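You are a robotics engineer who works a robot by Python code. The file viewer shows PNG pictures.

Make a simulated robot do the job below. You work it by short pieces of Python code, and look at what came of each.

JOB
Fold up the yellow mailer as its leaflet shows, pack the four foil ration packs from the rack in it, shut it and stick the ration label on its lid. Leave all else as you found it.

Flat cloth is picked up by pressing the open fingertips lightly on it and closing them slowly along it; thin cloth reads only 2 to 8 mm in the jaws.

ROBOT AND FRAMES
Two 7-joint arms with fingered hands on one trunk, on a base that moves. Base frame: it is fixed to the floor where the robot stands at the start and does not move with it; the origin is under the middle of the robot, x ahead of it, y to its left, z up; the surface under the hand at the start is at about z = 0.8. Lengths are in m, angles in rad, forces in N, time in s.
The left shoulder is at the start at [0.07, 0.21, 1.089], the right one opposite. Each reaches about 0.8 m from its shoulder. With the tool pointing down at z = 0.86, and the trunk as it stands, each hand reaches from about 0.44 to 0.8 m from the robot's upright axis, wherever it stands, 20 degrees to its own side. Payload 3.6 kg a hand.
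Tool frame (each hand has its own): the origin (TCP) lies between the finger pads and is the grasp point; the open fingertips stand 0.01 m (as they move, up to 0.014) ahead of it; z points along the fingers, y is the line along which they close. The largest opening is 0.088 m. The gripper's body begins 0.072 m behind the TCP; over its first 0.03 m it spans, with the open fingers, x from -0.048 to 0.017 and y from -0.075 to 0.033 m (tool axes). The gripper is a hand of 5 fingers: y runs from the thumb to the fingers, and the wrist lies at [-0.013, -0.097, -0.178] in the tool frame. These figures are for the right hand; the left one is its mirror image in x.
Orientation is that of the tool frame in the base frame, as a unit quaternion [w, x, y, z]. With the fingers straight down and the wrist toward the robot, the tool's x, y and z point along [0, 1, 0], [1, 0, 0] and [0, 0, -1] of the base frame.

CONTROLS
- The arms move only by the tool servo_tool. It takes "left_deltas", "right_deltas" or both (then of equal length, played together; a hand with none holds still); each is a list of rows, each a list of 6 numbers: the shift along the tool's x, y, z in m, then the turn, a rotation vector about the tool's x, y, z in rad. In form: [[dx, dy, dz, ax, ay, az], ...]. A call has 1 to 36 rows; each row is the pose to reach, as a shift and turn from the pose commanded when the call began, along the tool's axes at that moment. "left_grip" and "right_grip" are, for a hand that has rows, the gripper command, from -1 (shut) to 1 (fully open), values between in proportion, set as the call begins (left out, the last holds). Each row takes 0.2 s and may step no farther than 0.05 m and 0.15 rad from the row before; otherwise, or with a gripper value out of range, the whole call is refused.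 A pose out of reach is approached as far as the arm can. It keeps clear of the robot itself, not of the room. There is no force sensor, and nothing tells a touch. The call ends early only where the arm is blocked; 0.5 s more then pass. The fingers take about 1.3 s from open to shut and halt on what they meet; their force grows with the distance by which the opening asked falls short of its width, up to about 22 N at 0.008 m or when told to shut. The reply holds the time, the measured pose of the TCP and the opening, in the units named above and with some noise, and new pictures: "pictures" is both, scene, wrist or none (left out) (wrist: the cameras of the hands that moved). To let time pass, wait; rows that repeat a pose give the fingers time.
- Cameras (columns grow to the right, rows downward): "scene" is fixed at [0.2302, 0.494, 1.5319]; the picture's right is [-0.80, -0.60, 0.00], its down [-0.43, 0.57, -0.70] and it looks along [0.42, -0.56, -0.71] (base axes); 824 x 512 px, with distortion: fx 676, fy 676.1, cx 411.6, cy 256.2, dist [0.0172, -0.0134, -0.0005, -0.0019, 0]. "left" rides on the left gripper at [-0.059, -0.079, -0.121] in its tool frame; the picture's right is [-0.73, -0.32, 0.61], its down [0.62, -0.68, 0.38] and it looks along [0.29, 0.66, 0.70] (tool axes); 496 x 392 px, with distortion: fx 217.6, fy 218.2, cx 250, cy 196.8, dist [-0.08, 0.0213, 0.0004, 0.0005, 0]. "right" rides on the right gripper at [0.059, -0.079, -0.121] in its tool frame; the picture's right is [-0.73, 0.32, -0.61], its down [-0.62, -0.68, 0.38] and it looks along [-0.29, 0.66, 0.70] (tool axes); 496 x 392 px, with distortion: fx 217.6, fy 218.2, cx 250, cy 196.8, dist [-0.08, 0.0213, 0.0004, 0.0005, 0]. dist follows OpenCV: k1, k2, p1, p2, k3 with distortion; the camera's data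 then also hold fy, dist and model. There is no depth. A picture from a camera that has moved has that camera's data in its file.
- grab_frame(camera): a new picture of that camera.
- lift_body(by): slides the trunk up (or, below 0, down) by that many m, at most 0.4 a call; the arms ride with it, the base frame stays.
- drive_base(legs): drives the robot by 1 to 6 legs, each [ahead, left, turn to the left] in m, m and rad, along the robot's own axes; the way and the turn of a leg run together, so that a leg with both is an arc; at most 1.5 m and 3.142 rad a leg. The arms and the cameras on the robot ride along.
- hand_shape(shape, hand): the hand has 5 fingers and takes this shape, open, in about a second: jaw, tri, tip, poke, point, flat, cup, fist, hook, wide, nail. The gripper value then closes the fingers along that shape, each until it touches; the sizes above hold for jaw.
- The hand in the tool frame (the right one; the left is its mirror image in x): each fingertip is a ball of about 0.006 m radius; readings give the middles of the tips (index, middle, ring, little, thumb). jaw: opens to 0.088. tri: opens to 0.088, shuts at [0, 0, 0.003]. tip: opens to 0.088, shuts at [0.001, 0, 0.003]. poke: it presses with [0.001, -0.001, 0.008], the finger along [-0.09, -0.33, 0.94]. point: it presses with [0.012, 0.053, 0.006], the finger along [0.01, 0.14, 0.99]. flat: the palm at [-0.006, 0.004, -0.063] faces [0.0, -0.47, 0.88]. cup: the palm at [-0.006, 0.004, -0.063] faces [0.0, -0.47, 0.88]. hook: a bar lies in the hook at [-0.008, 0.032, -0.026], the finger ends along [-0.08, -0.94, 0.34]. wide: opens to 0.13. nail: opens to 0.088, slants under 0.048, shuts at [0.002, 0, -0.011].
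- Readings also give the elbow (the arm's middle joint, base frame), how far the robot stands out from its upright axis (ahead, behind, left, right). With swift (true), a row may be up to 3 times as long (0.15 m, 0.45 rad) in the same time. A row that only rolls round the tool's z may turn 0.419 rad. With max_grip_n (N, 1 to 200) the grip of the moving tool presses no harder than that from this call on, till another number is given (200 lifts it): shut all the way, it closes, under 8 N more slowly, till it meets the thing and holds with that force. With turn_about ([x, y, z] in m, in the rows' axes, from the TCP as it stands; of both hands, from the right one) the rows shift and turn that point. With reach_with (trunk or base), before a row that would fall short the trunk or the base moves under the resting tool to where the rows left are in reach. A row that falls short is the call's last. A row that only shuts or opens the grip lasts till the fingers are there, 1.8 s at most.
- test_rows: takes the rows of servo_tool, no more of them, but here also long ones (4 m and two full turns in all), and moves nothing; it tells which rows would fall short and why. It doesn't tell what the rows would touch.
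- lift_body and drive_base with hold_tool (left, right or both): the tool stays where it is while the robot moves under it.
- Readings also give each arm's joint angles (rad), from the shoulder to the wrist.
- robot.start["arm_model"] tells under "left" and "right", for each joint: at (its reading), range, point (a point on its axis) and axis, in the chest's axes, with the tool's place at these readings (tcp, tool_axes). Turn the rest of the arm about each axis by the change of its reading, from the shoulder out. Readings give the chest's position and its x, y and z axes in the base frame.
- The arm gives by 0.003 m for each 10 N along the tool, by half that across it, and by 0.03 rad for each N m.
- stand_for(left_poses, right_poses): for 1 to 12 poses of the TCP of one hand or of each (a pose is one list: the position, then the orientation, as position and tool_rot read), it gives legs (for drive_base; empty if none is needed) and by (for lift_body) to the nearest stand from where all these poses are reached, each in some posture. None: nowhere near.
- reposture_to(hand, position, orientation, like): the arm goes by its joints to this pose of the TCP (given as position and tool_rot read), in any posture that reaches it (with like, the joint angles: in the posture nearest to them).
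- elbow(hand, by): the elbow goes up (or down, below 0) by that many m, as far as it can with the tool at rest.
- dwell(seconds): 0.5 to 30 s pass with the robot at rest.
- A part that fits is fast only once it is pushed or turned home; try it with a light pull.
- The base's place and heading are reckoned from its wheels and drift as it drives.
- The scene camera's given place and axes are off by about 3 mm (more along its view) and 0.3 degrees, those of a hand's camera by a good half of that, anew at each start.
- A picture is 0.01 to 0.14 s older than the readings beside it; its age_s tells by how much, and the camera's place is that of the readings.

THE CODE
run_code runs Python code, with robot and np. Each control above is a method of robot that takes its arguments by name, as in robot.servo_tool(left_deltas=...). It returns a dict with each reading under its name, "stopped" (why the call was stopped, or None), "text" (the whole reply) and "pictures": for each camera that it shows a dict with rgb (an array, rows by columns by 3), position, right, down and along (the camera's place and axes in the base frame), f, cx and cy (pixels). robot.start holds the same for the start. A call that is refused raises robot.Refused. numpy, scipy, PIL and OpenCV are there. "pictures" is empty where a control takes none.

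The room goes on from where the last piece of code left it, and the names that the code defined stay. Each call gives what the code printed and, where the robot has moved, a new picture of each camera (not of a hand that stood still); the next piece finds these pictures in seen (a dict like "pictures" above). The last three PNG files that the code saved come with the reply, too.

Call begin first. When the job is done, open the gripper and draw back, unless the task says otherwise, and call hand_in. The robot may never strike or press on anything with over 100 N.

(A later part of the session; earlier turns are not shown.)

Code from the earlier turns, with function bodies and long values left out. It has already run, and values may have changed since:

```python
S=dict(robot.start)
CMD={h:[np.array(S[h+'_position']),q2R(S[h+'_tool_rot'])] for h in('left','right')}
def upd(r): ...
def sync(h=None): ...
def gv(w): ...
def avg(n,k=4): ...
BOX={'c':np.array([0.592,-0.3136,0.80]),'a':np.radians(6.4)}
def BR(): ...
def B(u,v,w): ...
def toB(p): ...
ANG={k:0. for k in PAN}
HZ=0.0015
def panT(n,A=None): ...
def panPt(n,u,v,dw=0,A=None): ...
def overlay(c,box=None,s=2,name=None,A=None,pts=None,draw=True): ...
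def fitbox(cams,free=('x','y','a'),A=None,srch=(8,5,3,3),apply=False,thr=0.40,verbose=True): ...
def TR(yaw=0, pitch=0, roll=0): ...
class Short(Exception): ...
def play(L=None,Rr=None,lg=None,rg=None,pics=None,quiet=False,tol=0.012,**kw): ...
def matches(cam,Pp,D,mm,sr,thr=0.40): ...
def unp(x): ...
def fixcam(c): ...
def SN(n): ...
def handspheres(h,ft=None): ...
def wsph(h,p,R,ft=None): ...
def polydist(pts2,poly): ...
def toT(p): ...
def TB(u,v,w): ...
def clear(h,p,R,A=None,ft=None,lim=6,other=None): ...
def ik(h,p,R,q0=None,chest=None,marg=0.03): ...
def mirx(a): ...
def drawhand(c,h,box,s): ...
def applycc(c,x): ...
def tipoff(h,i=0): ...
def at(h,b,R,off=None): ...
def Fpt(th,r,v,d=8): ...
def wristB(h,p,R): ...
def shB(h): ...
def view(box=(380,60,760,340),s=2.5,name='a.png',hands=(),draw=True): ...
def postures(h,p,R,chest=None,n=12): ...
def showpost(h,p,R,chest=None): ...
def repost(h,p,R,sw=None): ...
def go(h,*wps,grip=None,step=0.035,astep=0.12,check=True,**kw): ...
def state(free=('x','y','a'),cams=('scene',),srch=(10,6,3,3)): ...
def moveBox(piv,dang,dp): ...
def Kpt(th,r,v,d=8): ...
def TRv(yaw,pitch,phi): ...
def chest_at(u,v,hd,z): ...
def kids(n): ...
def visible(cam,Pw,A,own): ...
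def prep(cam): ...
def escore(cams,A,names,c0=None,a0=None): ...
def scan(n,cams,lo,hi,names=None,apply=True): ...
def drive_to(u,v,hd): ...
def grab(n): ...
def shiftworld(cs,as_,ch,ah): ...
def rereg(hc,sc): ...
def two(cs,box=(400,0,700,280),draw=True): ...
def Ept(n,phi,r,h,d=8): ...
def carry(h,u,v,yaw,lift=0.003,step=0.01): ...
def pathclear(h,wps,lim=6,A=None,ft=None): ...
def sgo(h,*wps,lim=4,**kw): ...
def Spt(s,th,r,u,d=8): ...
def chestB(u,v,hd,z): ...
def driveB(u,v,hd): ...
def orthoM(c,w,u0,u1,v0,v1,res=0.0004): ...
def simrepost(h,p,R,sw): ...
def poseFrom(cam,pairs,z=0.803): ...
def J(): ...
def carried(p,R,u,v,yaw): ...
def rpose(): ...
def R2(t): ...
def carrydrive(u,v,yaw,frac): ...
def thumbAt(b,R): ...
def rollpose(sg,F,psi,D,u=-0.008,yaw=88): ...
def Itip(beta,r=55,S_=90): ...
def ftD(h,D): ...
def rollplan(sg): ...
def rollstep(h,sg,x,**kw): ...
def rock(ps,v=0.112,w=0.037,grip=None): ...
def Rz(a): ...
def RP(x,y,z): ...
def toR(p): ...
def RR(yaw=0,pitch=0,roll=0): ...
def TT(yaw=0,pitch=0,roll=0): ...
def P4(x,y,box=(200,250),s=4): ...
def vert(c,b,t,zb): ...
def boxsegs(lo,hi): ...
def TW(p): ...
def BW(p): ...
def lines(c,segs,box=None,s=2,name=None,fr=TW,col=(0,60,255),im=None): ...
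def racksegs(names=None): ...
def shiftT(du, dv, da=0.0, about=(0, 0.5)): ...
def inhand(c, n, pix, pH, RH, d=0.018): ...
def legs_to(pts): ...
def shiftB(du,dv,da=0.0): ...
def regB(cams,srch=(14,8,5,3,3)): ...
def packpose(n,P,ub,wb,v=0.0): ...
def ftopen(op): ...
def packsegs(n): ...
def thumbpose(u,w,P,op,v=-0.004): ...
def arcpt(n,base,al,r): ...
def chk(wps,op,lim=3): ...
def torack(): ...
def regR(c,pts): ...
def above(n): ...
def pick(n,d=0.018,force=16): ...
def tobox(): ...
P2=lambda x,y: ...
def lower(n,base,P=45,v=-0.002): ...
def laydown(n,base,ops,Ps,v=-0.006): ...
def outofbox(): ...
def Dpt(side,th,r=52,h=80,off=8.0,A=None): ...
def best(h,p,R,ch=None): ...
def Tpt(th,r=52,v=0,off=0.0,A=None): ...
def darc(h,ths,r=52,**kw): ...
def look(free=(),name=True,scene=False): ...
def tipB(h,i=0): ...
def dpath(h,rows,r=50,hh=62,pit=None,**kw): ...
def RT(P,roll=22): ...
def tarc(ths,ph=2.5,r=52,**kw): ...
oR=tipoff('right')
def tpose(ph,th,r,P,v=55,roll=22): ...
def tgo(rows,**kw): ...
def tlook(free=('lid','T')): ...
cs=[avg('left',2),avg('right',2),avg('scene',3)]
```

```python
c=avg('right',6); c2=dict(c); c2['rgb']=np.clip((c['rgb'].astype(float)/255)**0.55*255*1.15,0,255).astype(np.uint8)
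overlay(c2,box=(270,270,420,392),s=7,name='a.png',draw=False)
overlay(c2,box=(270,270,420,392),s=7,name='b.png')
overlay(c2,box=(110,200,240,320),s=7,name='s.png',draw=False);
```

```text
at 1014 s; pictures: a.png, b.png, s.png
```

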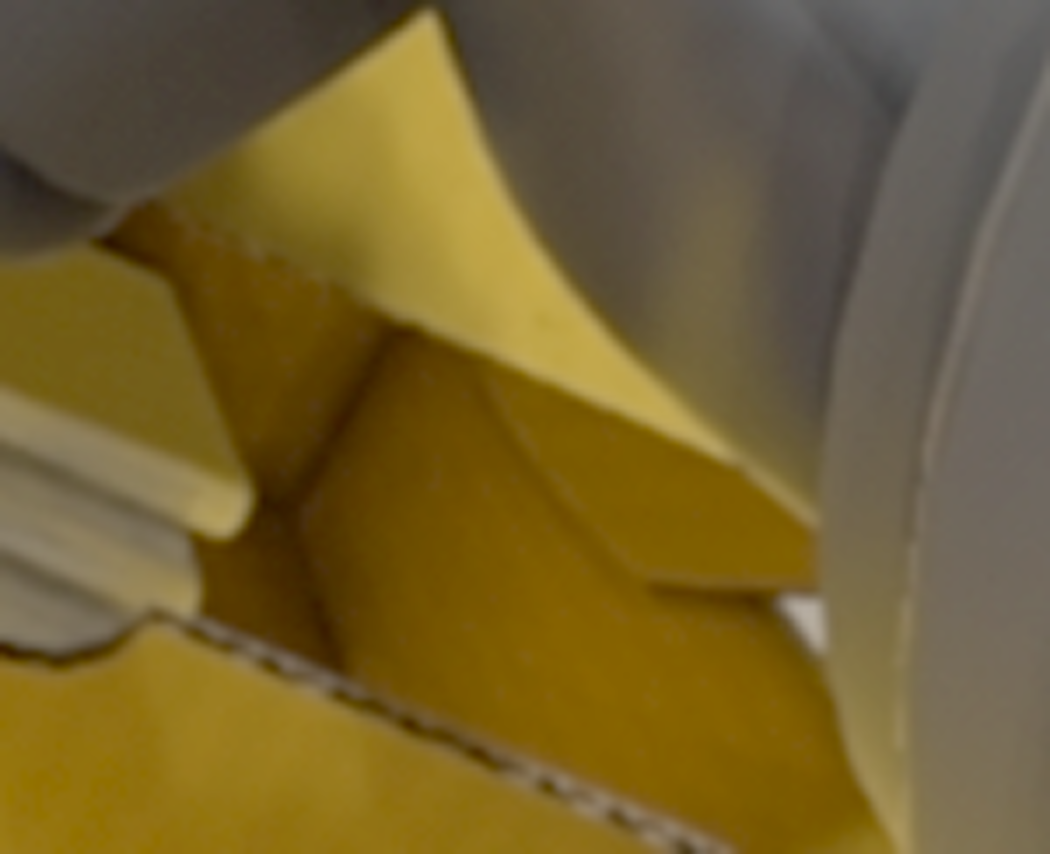

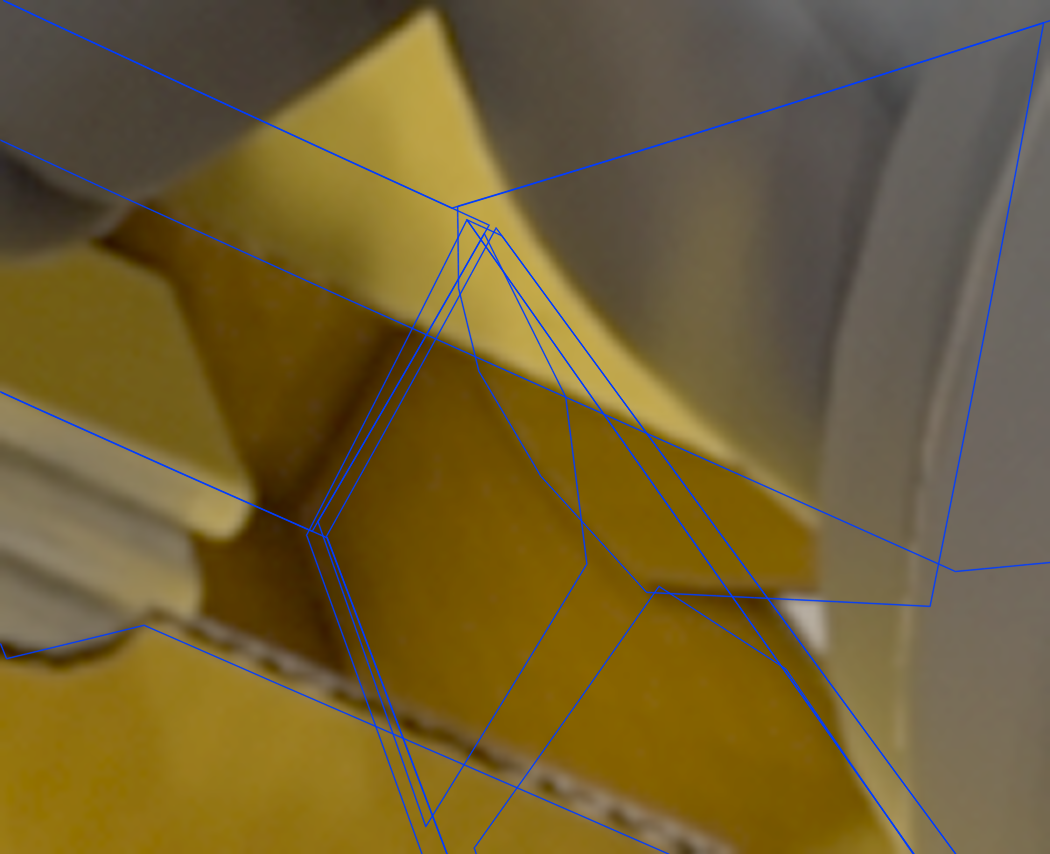

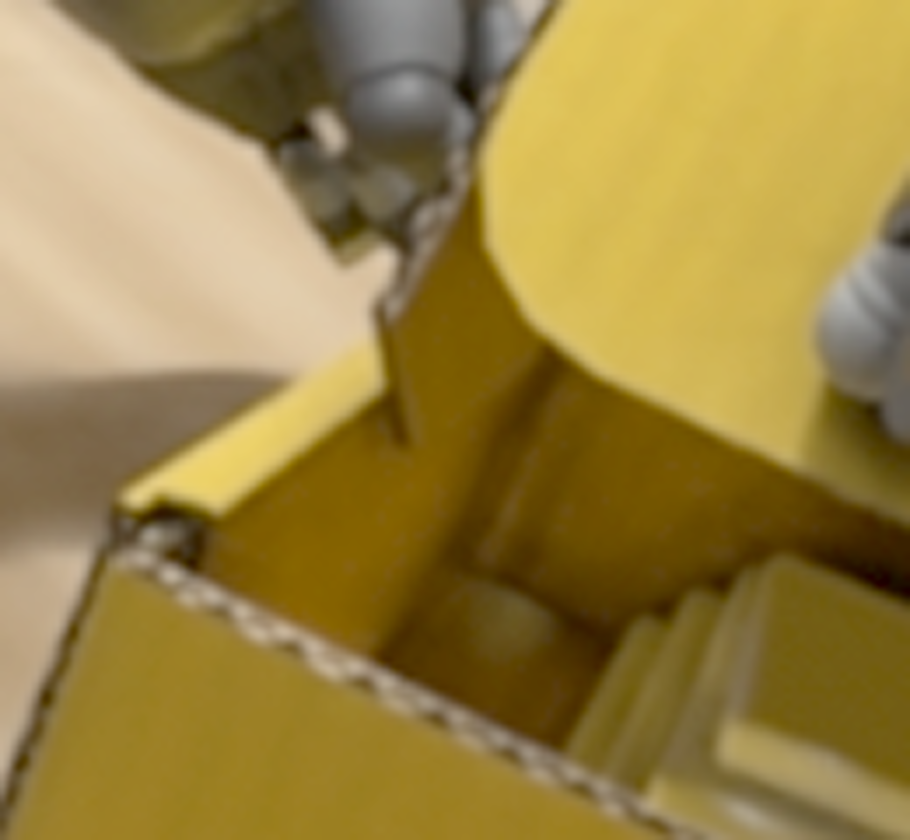

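```python
ANG.update(K=89.5)
tgo([(50,96,36,42),(42,88,38,36),(34,76,40,30),(26,62,42,25),(20,48,44,22)],quiet=True)
p,R=CMD['right']; go('right',(p+BR()@np.array([-0.03,-0.01,0.035]),R),step=0.015)
ANG.update(lid=22,T=62); cs=look(scene=True,name=False); fitbox(cs,free=('lid','T','K'),apply=True,srch=(25,16,10,6,3)); fitbox(cs,free=('x','y','a','lid','T','K'),apply=True)
overlay(cs[0],s=2,name='a.png'); overlay(cs[1],s=2,name='b.png'); overlay(cs[2],box=(450,0,700,230),s=4,name='s.png'); J()
```

```text
right B [-44.8  43.3 273.2] errB [-2.4  1.3 -0.1] deg [-0.2  0.   0.1] op 0.0 t 1020.6
fit {'lid': 28.6, 'T': 71.6, 'K': 91.9} n [87, 64, 123] med 0.32
fit {'x': -0.4, 'y': -0.3, 'a': 0.0, 'lid': 29.0, 'T': 71.6, 'K': 91.5} n [83, 62, 127] med 0.3
qL [0.855, 0.553, -1.26, 1.051, 2.311, -0.363, -0.079] qR [1.114, 0.527, -1.312, 2.215, 0.237, -1.417, 1.607]
at 1021 s; pictures: scene, right, a.png, b.png, s.png
```

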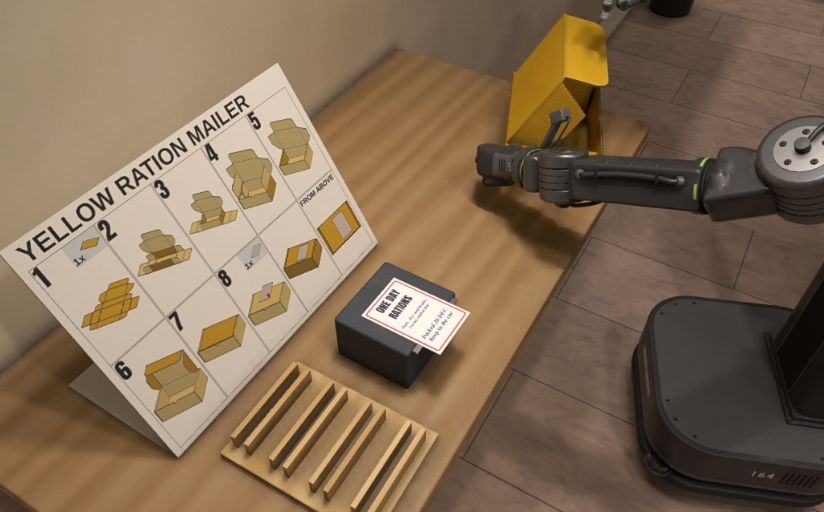

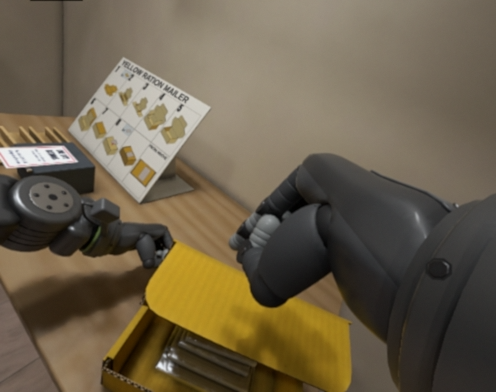

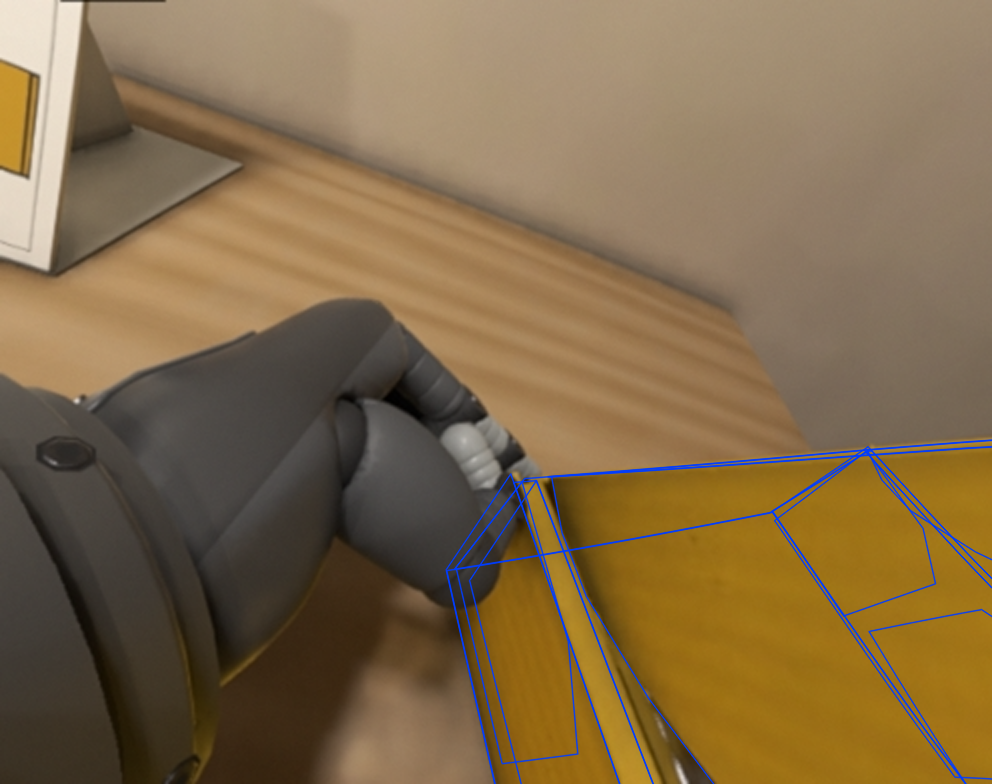

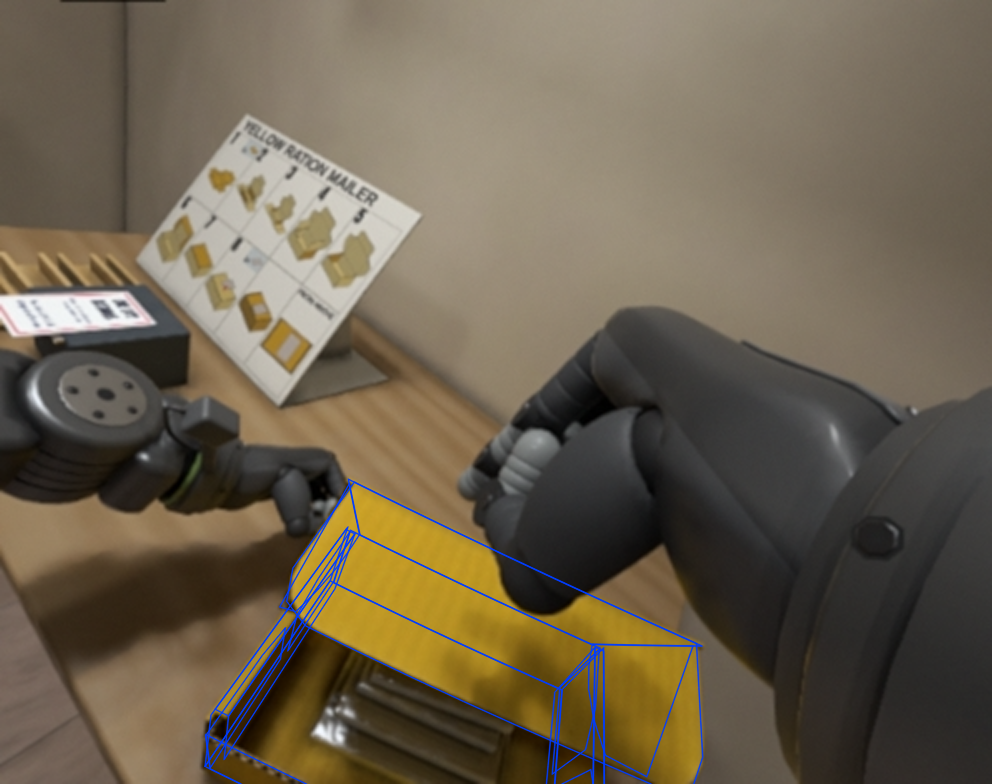

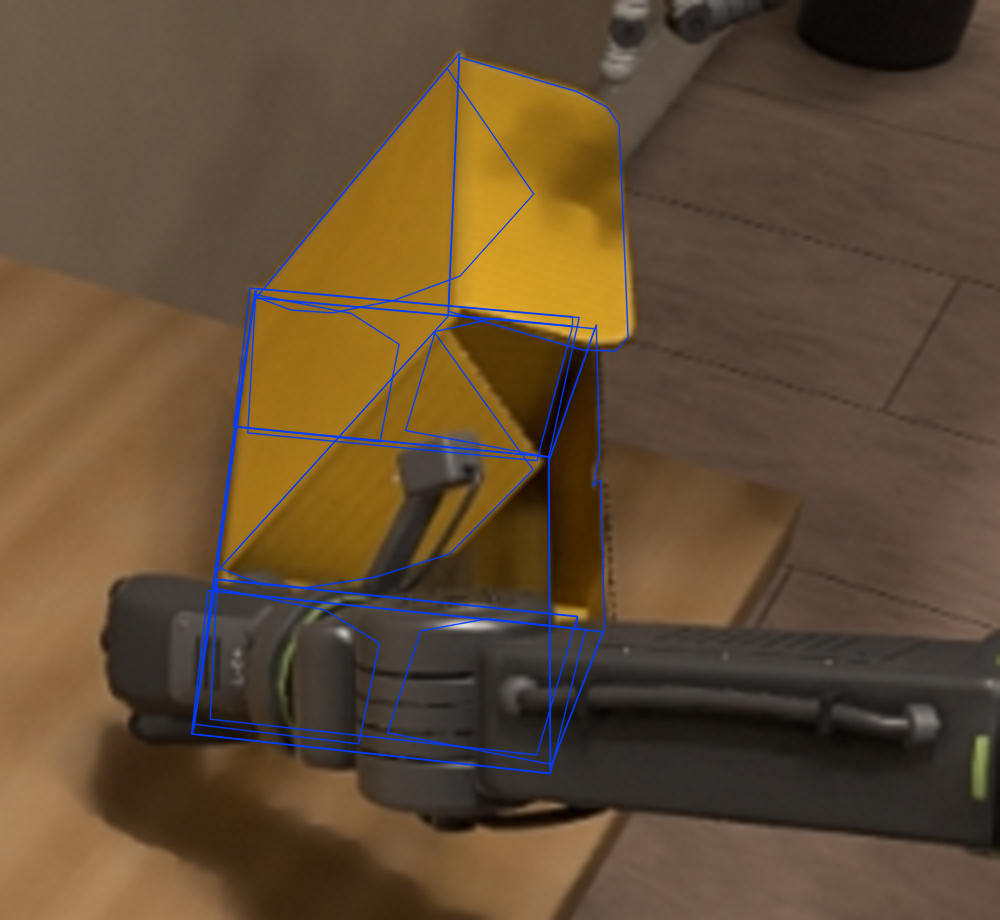

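```python
r=upd(robot.elbow(hand='right',by=0.1)); J()
sgo('right',(B(-0.07,0.02,0.275),TR(0,28,15)),lim=5)
upd(robot.hand_shape(shape='jaw',hand='right')); sync('right'); play(Rr=[CMD['right']]*2,rg=gv(0.046)); upd(robot.dwell(seconds=0.5))
ftR=np.array(S['right_fingertips']); print(ftR); J()
fitbox(cs[2:],free=('x','y','a','K','lid','T'))
from scipy.optimize import brentq
def jpose(ph,th,r,Pmin=8,v=45,roll=8,ft=None,lead=0.0):
    ft=ftR if ft is None else ft
    AA=dict(ANG,lid=ph,T=th); Tc=panPt('T',294+r,v,-8.5,AA); D=np.linalg.norm((ft[0]-ft[4])[1:])
    Fc=lambda s: panPt('lid',294-s,v,-8.0+lead,AA)
    s=brentq(lambda s:np.linalg.norm(Fc(s)-Tc)-D,0,120); d=Fc(s)-Tc
    P0=np.degrees(np.arctan2(d[2],d[0]))+np.degrees(np.arctan2((ft[0]-ft[4])[2],(ft[0]-ft[4])[1])); P=max(P0,Pmin); R=TR(0,P,roll)
    return (B(*Tc)-R@ft[4],R),AA,s,P0,Tc
JP=[(29,68,34),(31,76,34),(36,84,34),(43,92,34),(50,98,34),(55,101,34),(59,102,34),(63,102,34),(67,101,34),(70,100,34)]
for row in JP:
    q,AA,s,P0,Tc=jpose(*row); tip=panPt('T',364,0,-1.5,AA)*1e3
    print(row,'s',round(s),'P',round(P0),'thumb',(Tc*1e3).round(0),'tip',tip[[0,2]].round(0),clear('right',*q,A=AA,lim=3),[a for a,m in best('right',*q)])
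```

```text
qL [0.85, 0.548, -1.253, 1.042, 2.313, -0.368, -0.089] qR [1.527, 0.545, -1.735, 2.215, 0.319, -1.309, 1.981]
right B [-71.7  23.7 275.8] errB [-1.7  3.7  0.8] deg [ 0.2 -0.4  0.2] op 0.0 t 1023.2
right B [-71.4  23.  275. ] errB [ 0.1 -0.  -0.3] deg [0. 0. 0.] op 0.0459 t 1025.6
[[ 0.005   0.0295  0.0048]
 [-0.0088  0.0295  0.0029]
 [-0.023   0.0295  0.0008]
 [-0.0355  0.0304 -0.0103]
 [-0.0003 -0.0288  0.0033]]
qL [0.864, 0.557, -1.276, 1.054, 2.33, -0.358, -0.087] qR [1.988, 0.342, -2.197, 2.351, 0.356, -1.419, 2.419]
fit {'x': -2.6, 'y': 4.0, 'a': 0.4, 'K': 90.3, 'lid': 30.6, 'T': 69.4} n [127] med 0.14
(29, 68, 34) s 25 P -19 thumb [-36.  45. 204.] tip [-70. 192.] {'T/tip4': 0} [100, 120, 140]
(31, 76, 34) s 27 P -14 thumb [-40.  45. 196.] tip [-72. 178.] {'T/tip4': 0} [100, 120, 140]
(36, 84, 34) s 30 P -6 thumb [-49.  45. 181.] tip [-76. 156.] {'T/tip4': 0} [100, 120, 140]
(43, 92, 34) s 33 P 2 thumb [-58.  45. 161.] tip [-78. 130.] {'T/tip4': 0} [100, 120, 140]
(50, 98, 34) s 36 P 10 thumb [-65.  45. 142.] tip [-77. 107.] {'lid/tip0': 1, 'lid/tip1': 1, 'lid/tip2': 1, 'T/tip4': 0} [100, 120, 140]
(55, 101, 34) s 38 P 16 thumb [-69.  45. 128.] tip [-76.  92.] {'lid/tip0': 1, 'lid/tip1': 1, 'lid/tip2': 1, 'T/tip4': 0} [100, 120, 140]
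(59, 102, 34) s 38 P 20 thumb [-71.  45. 118.] tip [-75.  81.] {'lid/tip0': 1, 'lid/tip1': 1, 'lid/tip2': 1, 'T/tip4': 0} [20, 120, 140]
(63, 102, 34) s 38 P 24 thumb [-74.  45. 108.] tip [-75.  71.] {'lid/tip0': 1, 'lid/tip1': 1, 'lid/tip2': 1, 'T/tip4': 0} [20, 40]
(67, 101, 34) s 38 P 28 thumb [-76.  45.  98.] tip [-76.  61.] {'lid/tip0': 1, 'lid/tip1': 1, 'lid/tip2': 1, 'T/tip4': 0} [20, 40]
(70, 100, 34) s 37 P 30 thumb [-78.  45.  90.] tip [-76.  54.] {'lid/tip0': 1, 'lid/tip1': 1, 'lid/tip2': 1, 'T/tip4': 0} [20, 40]
at 1026 s; pictures: scene, right
```

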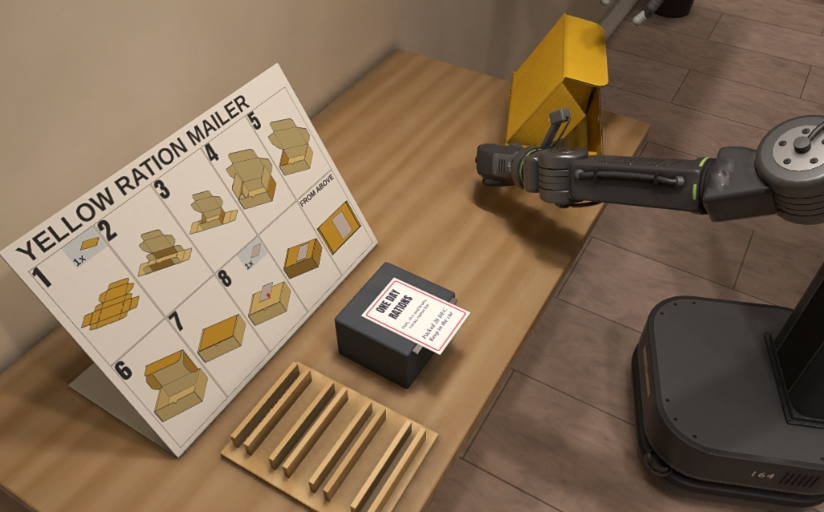

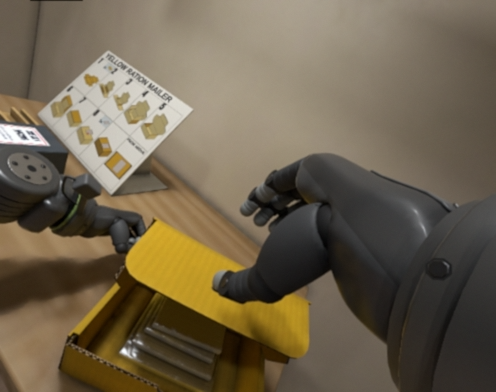

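```python
for st,roll,v in[(None,20,35),(None,28,35),((-0.56,0.12,0,1.245),8,45),((-0.56,0.12,0,1.245),15,45),((-0.56,0.14,0,1.28),10,45)]:
    ch=chestB(*st) if st else None; print(st,roll,v)
    for row in (JP[0],JP[4],JP[7],JP[9]):
        q,AA,s,P0,Tc=jpose(*row,roll=roll,v=v); print('  ',row,best('right',*q,ch))
    if st: print('  L',best('left',*CMD['left'],ch))
```

```text
None 20 35
   (29, 68, 34) [(60, 0.08), (80, 0.22), (100, 0.37), (120, 0.38), (140, 0.12)]
   (50, 98, 34) [(20, 0.1), (40, 0.12), (60, 0.17), (80, 0.24), (100, 0.33), (120, 0.3), (140, 0.06)]
   (63, 102, 34) [(20, 0.41), (40, 0.34), (60, 0.26), (80, 0.2), (100, 0.17), (120, 0.15)]
   (70, 100, 34) [(20, 0.55), (40, 0.44), (60, 0.3), (80, 0.18), (100, 0.08)]
None 28 35
   (29, 68, 34) [(40, 0.12), (60, 0.24), (80, 0.37), (100, 0.52), (120, 0.35), (140, 0.07)]
   (50, 98, 34) [(20, 0.23), (40, 0.28), (60, 0.34), (80, 0.4), (100, 0.46), (120, 0.28)]
   (63, 102, 34) [(20, 0.52), (40, 0.52), (60, 0.45), (80, 0.38), (100, 0.3), (120, 0.2)]
   (70, 100, 34) [(20, 0.56), (40, 0.56), (60, 0.49), (80, 0.35), (100, 0.22), (120, 0.11)]
(-0.56, 0.12, 0, 1.245) 8 45
   (29, 68, 34) [(80, 0.15), (100, 0.32), (120, 0.34)]
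   (50, 98, 34) [(60, 0.1), (80, 0.19), (100, 0.3), (120, 0.28)]
   (63, 102, 34) [(20, 0.36), (40, 0.29), (60, 0.23), (80, 0.19), (100, 0.17), (120, 0.17)]
   (70, 100, 34) [(20, 0.5), (40, 0.42), (60, 0.29), (80, 0.18), (100, 0.09)]
  L [(20, 0.45), (40, 0.56), (60, 0.64), (80, 0.32)]
(-0.56, 0.12, 0, 1.245) 15 45
   (29, 68, 34) [(60, 0.13), (80, 0.28), (100, 0.46), (120, 0.31)]
   (50, 98, 34) [(20, 0.1), (40, 0.15), (60, 0.23), (80, 0.33), (100, 0.43), (120, 0.26)]
   (63, 102, 34) [(20, 0.46), (40, 0.43), (60, 0.39), (80, 0.35), (100, 0.31), (120, 0.2)]
   (70, 100, 34) [(20, 0.5), (40, 0.5), (60, 0.46), (80, 0.35), (100, 0.23), (120, 0.14)]
  L [(20, 0.45), (40, 0.56), (60, 0.64), (80, 0.32)]
(-0.56, 0.14, 0, 1.28) 10 45
   (29, 68, 34) [(60, 0.13), (80, 0.27), (100, 0.42), (120, 0.29)]
   (50, 98, 34) [(20, 0.16), (40, 0.19), (60, 0.25), (80, 0.32), (100, 0.4), (120, 0.25)]
   (63, 102, 34) [(20, 0.53), (40, 0.47), (60, 0.4), (80, 0.34), (100, 0.28), (120, 0.19)]
   (70, 100, 34) [(20, 0.58), (40, 0.58), (60, 0.46), (80, 0.33), (100, 0.21), (120, 0.11)]
  L [(20, 0.37), (40, 0.43), (60, 0.46)]
at 1026 s; pictures: none, as the robot has not moved
```

```python
_,cs_,as_=fitbox(cs[2:],free=('x','y','a'),A=dict(ANG,K=90.3,lid=30.6,T=69.4),verbose=False)
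BOX['c']=BOX['c']+0.5*BR()@np.array([toB(cs_)[0],0,0]); ANG.update(K=90.8,lid=29.8,T=70.5)
def jpose(ph,th,r,Pmin=10,v=40,roll=26,ft=None,lead=0.0):
    ft=ftR if ft is None else ft
    AA=dict(ANG,lid=ph,T=th); Tc=panPt('T',294+r,v,-8.5,AA); Rm,t=panT('lid',AA)
    def gap(P):
        R=TR(0,P,roll); p=B(*Tc)-R@ft[4]; l=(toB(ft[:4]@R.T+p)-t)@Rm
        return (HZ-l[:,2]).min()-(0.008-lead)
    P0=brentq(gap,-40,60); P=max(P0,Pmin); R=TR(0,P,roll)
    return (B(*Tc)-R@ft[4],R),AA,0,P0,Tc
for row in JP:
    q,AA,s,P0,Tc=jpose(*row); tip=panPt('T',364,0,-1.5,AA)*1e3
    print(row,'P',round(P0),'thumb',(Tc*1e3).round(0),'tip',tip[[0,2]].round(0),clear('right',*q,A=AA,lim=3))
def jgo(rows,**kw):
    go('right',*[jpose(*r,**kw)[0] for r in rows],step=0.005,astep=0.05); ANG.update(lid=rows[-1][0],T=rows[-1][1])
q=jpose(29,66,34)[0]
sgo('right',(q[0]+[0,0,0.03],q[1]),lim=4); jgo([(29,66,34),(31,76,34),(36,84,34),(43,92,34),(48,96,34),(52,99,34)]); J()
cs=tlook(); print(tipB('right',4).round(0),S['right_fingertips'])
```

```text
(29, 68, 34) P -15 thumb [-33.  40. 206.] tip [-68. 194.] {'T/tip4': 0}
(31, 76, 34) P -9 thumb [-37.  40. 197.] tip [-70. 179.] {'T/tip4': 0}
(36, 84, 34) P -2 thumb [-46.  40. 182.] tip [-74. 158.] {'T/tip4': 0}
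(43, 92, 34) P 7 thumb [-56.  40. 162.] tip [-76. 132.] {'lid/tip2': 2, 'T/tip4': 0}
(50, 98, 34) P 15 thumb [-63.  40. 143.] tip [-76. 109.] {'lid/tip1': 3, 'lid/tip2': 0, 'T/tip4': 0}
(55, 101, 34) P 20 thumb [-67.  40. 130.] tip [-75.  94.] {'lid/tip1': 3, 'lid/tip2': 0, 'T/tip4': 0}
(59, 102, 34) P 24 thumb [-70.  40. 120.] tip [-74.  83.] {'lid/tip1': 3, 'lid/tip2': 0, 'T/tip4': 0}
(63, 102, 34) P 28 thumb [-72.  40. 110.] tip [-74.  73.] {'lid/tip1': 3, 'lid/tip2': 0, 'T/tip4': 0}
(67, 101, 34) P 32 thumb [-75.  40. 100.] tip [-75.  63.] {'lid/tip1': 3, 'lid/tip2': 0, 'T/tip4': 0}
(70, 100, 34) P 35 thumb [-76.  40.  92.] tip [-75.  55.] {'lid/tip1': 3, 'lid/tip2': 0, 'T/tip4': 0}
right B [ -3.1  36.8 243.1] errB [ 1.9 -2.1 -1.9] deg [-0.2  0.3 -0.3] op 0.046 t 1027.4
right B [-39.5  36.5 150.5] errB [-1.3 -2.3  0.9] deg [-0.4  0.1 -0.3] op 0.0476 t 1032.4
qL [0.86, 0.553, -1.271, 1.045, 2.332, -0.361, -0.094] qR [1.553, 0.452, -2.157, 2.032, 0.059, -1.068, 2.412]
fit {'lid': 53.3, 'T': 87.9} n [76, 66, 124] med 0.58
tip [-87.   0. 107.] finger [-10.  43. 157.]
[-68.  39. 140.] [[0.005, 0.0295, 0.0048], [-0.0088, 0.0295, 0.0029], [-0.023, 0.0295, 0.0008], [-0.0355, 0.0304, -0.0103], [0.0014, -0.0301, 0.0027]]
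at 1033 s; pictures: scene, right, a.png, b.png, s.png
```

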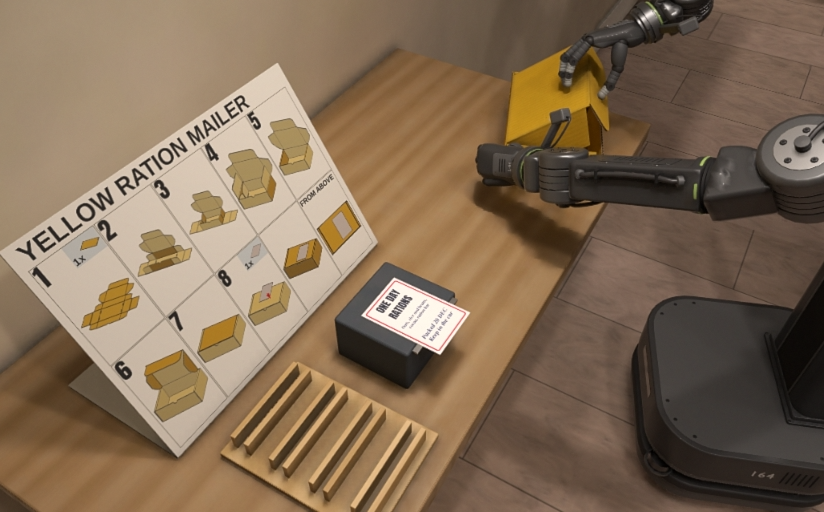

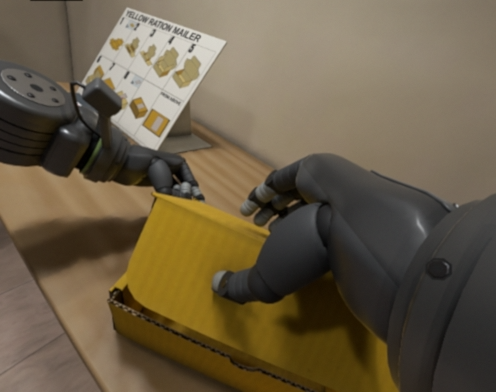

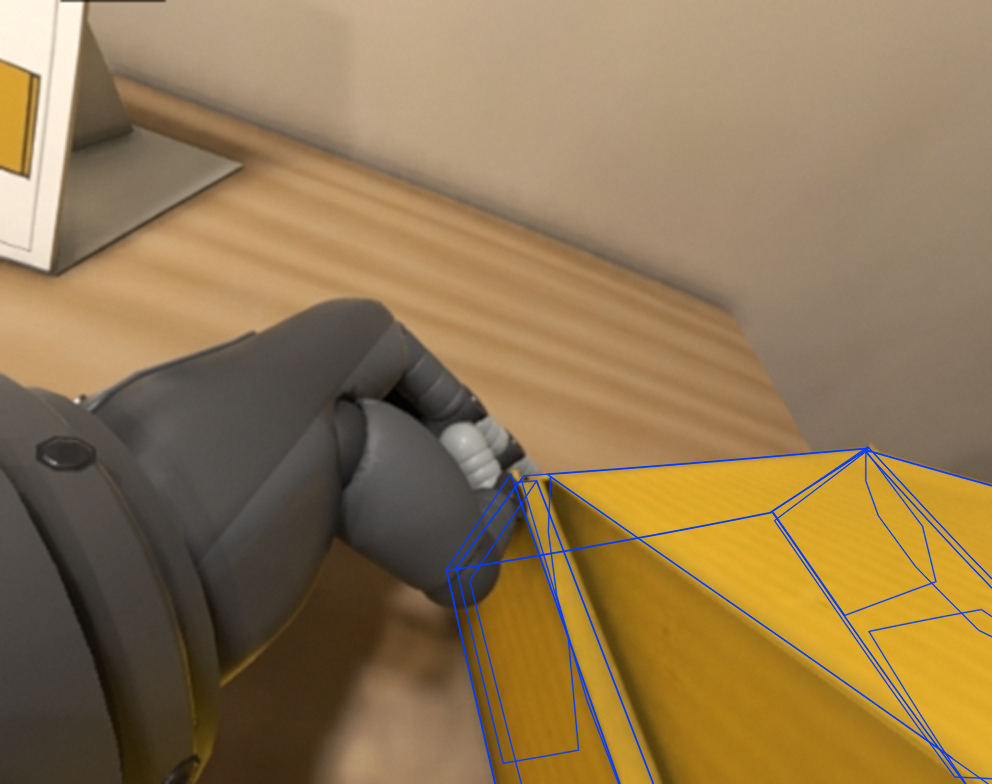

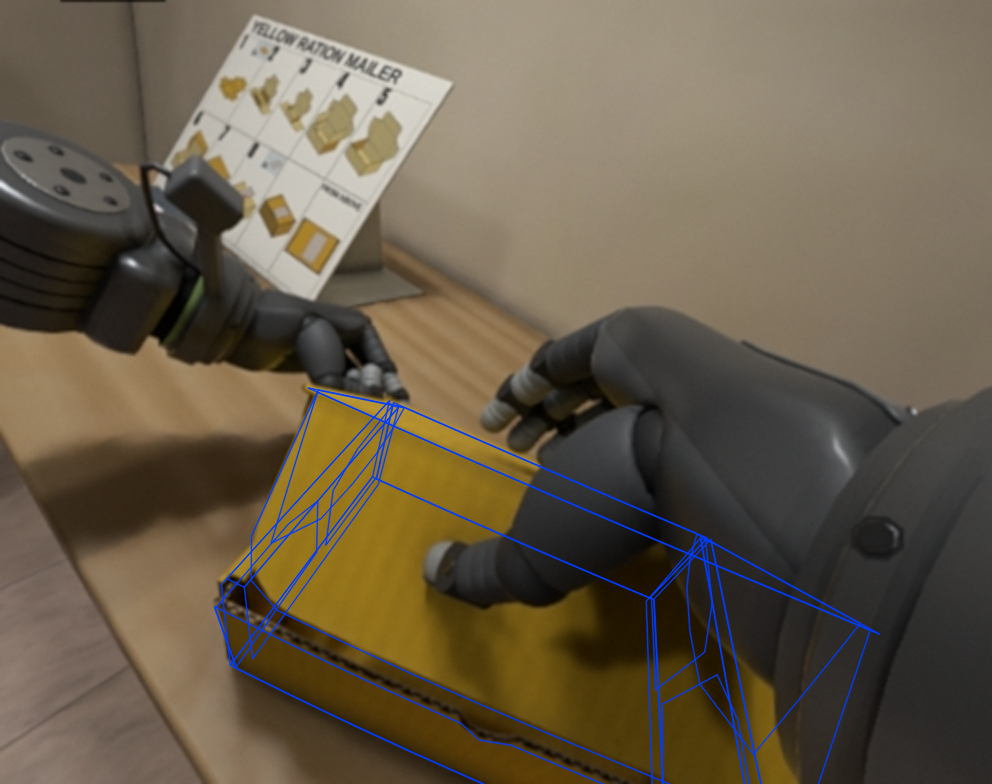

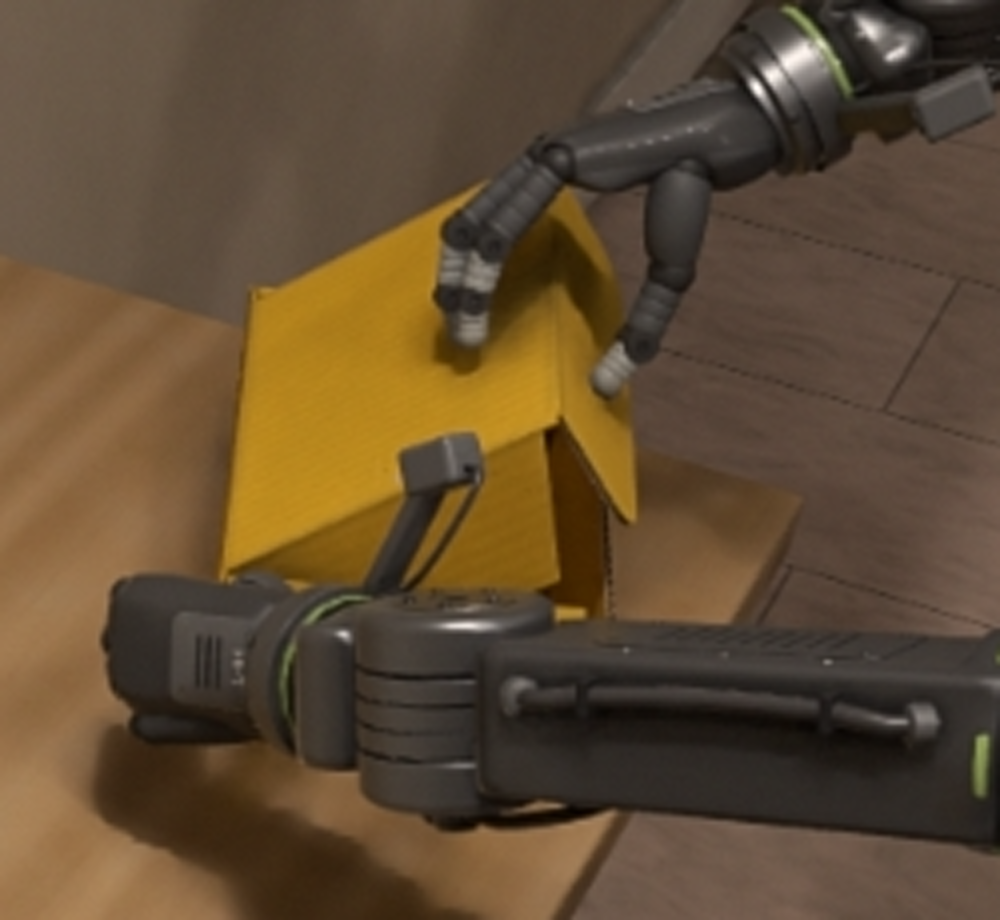

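```python
p,R=CMD['right']; go('right',(p+BR()@np.array([0.0045,0,-0.0042]),R),step=0.003)
ANG.update(T=97); cs=tlook(('lid','T','K')); print(tipB('right',4).round(1),tipB('left').round(1)); 
overlay(cs[2],box=(450,0,700,230),s=4,name='s.png');
```

```text
right B [-34.6  35.6 145.9] errB [-0.9 -3.2  0.5] deg [-0.4  0.1 -0.3] op 0.0484 t 1034.1
fit {'lid': 57.6, 'T': 91.8, 'K': 88.5} n [75, 56, 98] med 0.47
tip [-82.   0.  99.] finger [ -6.  42. 152.]
[-62.2  36.1 134. ] [ 85.9 103.7  63.2]
at 1035 s; pictures: scene, right, a.png, b.png, s.png
```

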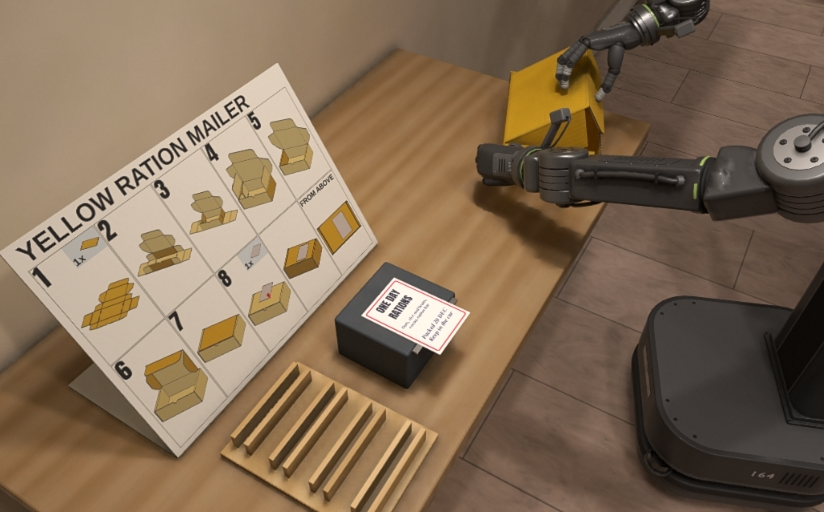

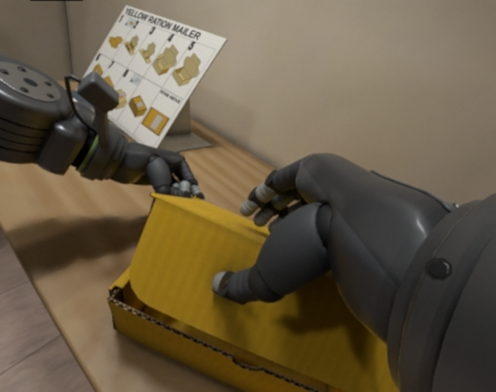

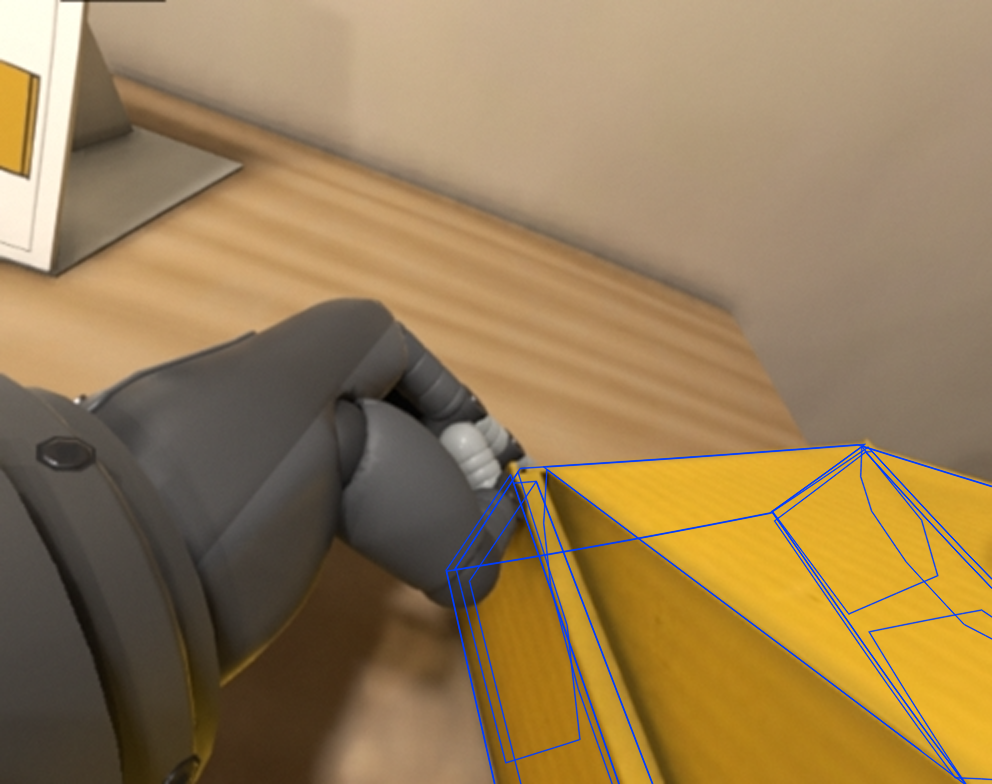

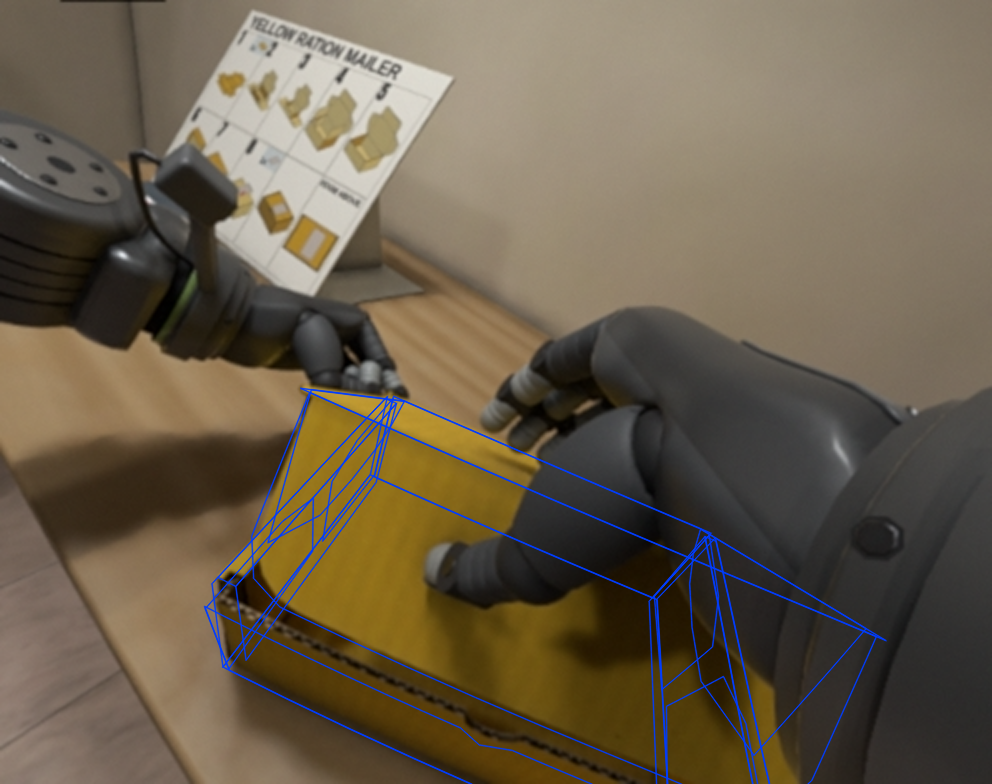

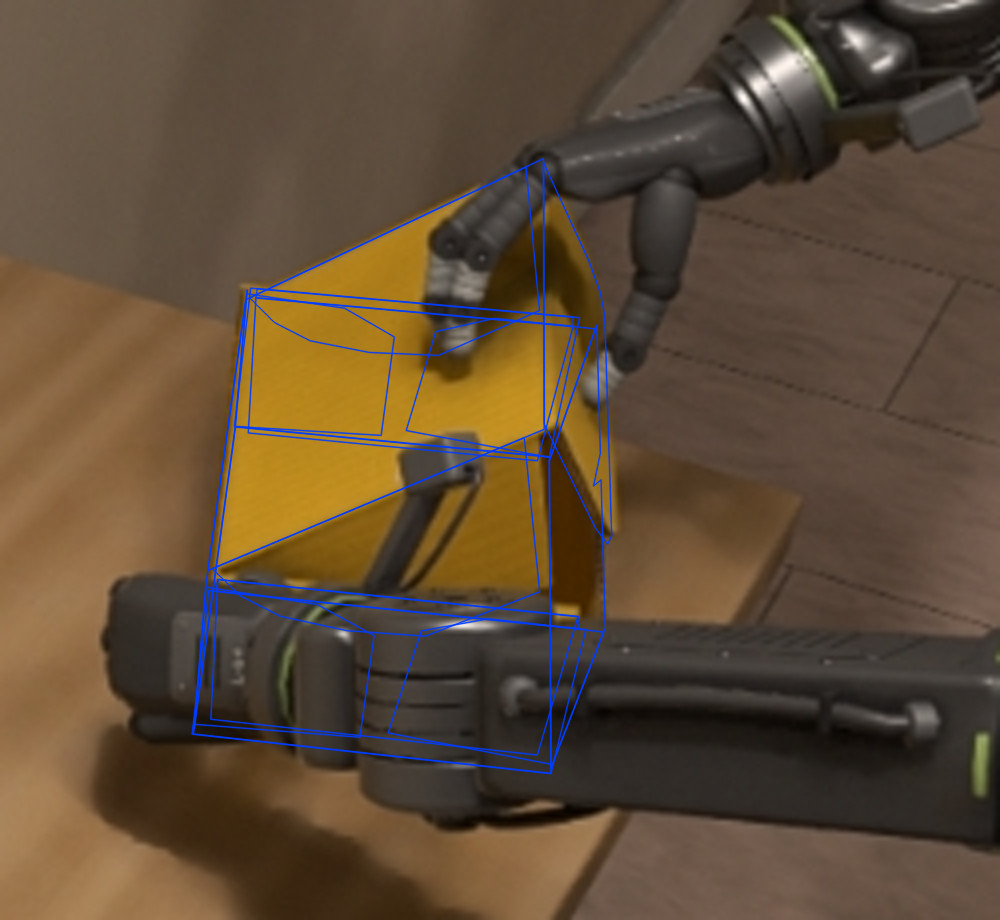

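```python
ANG.update(K=90.8,lid=55,T=91); fitbox(cs,free=('x','y','a','lid','T'),apply=True); print('tip',(panPt('T',364,0,-1.5)*1e3).round(0))
p,R=CMD['right']; go('right',(p+BR()@np.array([0.004,0,-0.0035]),R),step=0.003)
ANG.update(T=98); cs=tlook(('x','y','a','lid','T')); print(tipB('right',4).round(1),tipB('left').round(1)); 
overlay(cs[2],box=(450,0,700,230),s=4,name='s.png');
```

```text
fit {'x': 3.5, 'y': 0.5, 'a': 0.3, 'lid': 55.3, 'T': 91.7} n [77, 63, 129] med 0.53
tip [-85.   0.  99.]
right B [-35.2  37.8 140.6] errB [-2.4 -2.3 -1.3] deg [-0.4  0.1 -0.4] op 0.0462 t 1035.5
fit {'x': 0.3, 'y': 0.6, 'a': -0.2, 'lid': 55.5, 'T': 98.6} n [78, 54, 138] med 0.52
tip [-77.   0.  94.] finger [ -7.  43. 147.]
[-63.9  38.6 129.3] [ 81.5 104.2  64.3]
at 1036 s; pictures: scene, right, a.png, b.png, s.png
```

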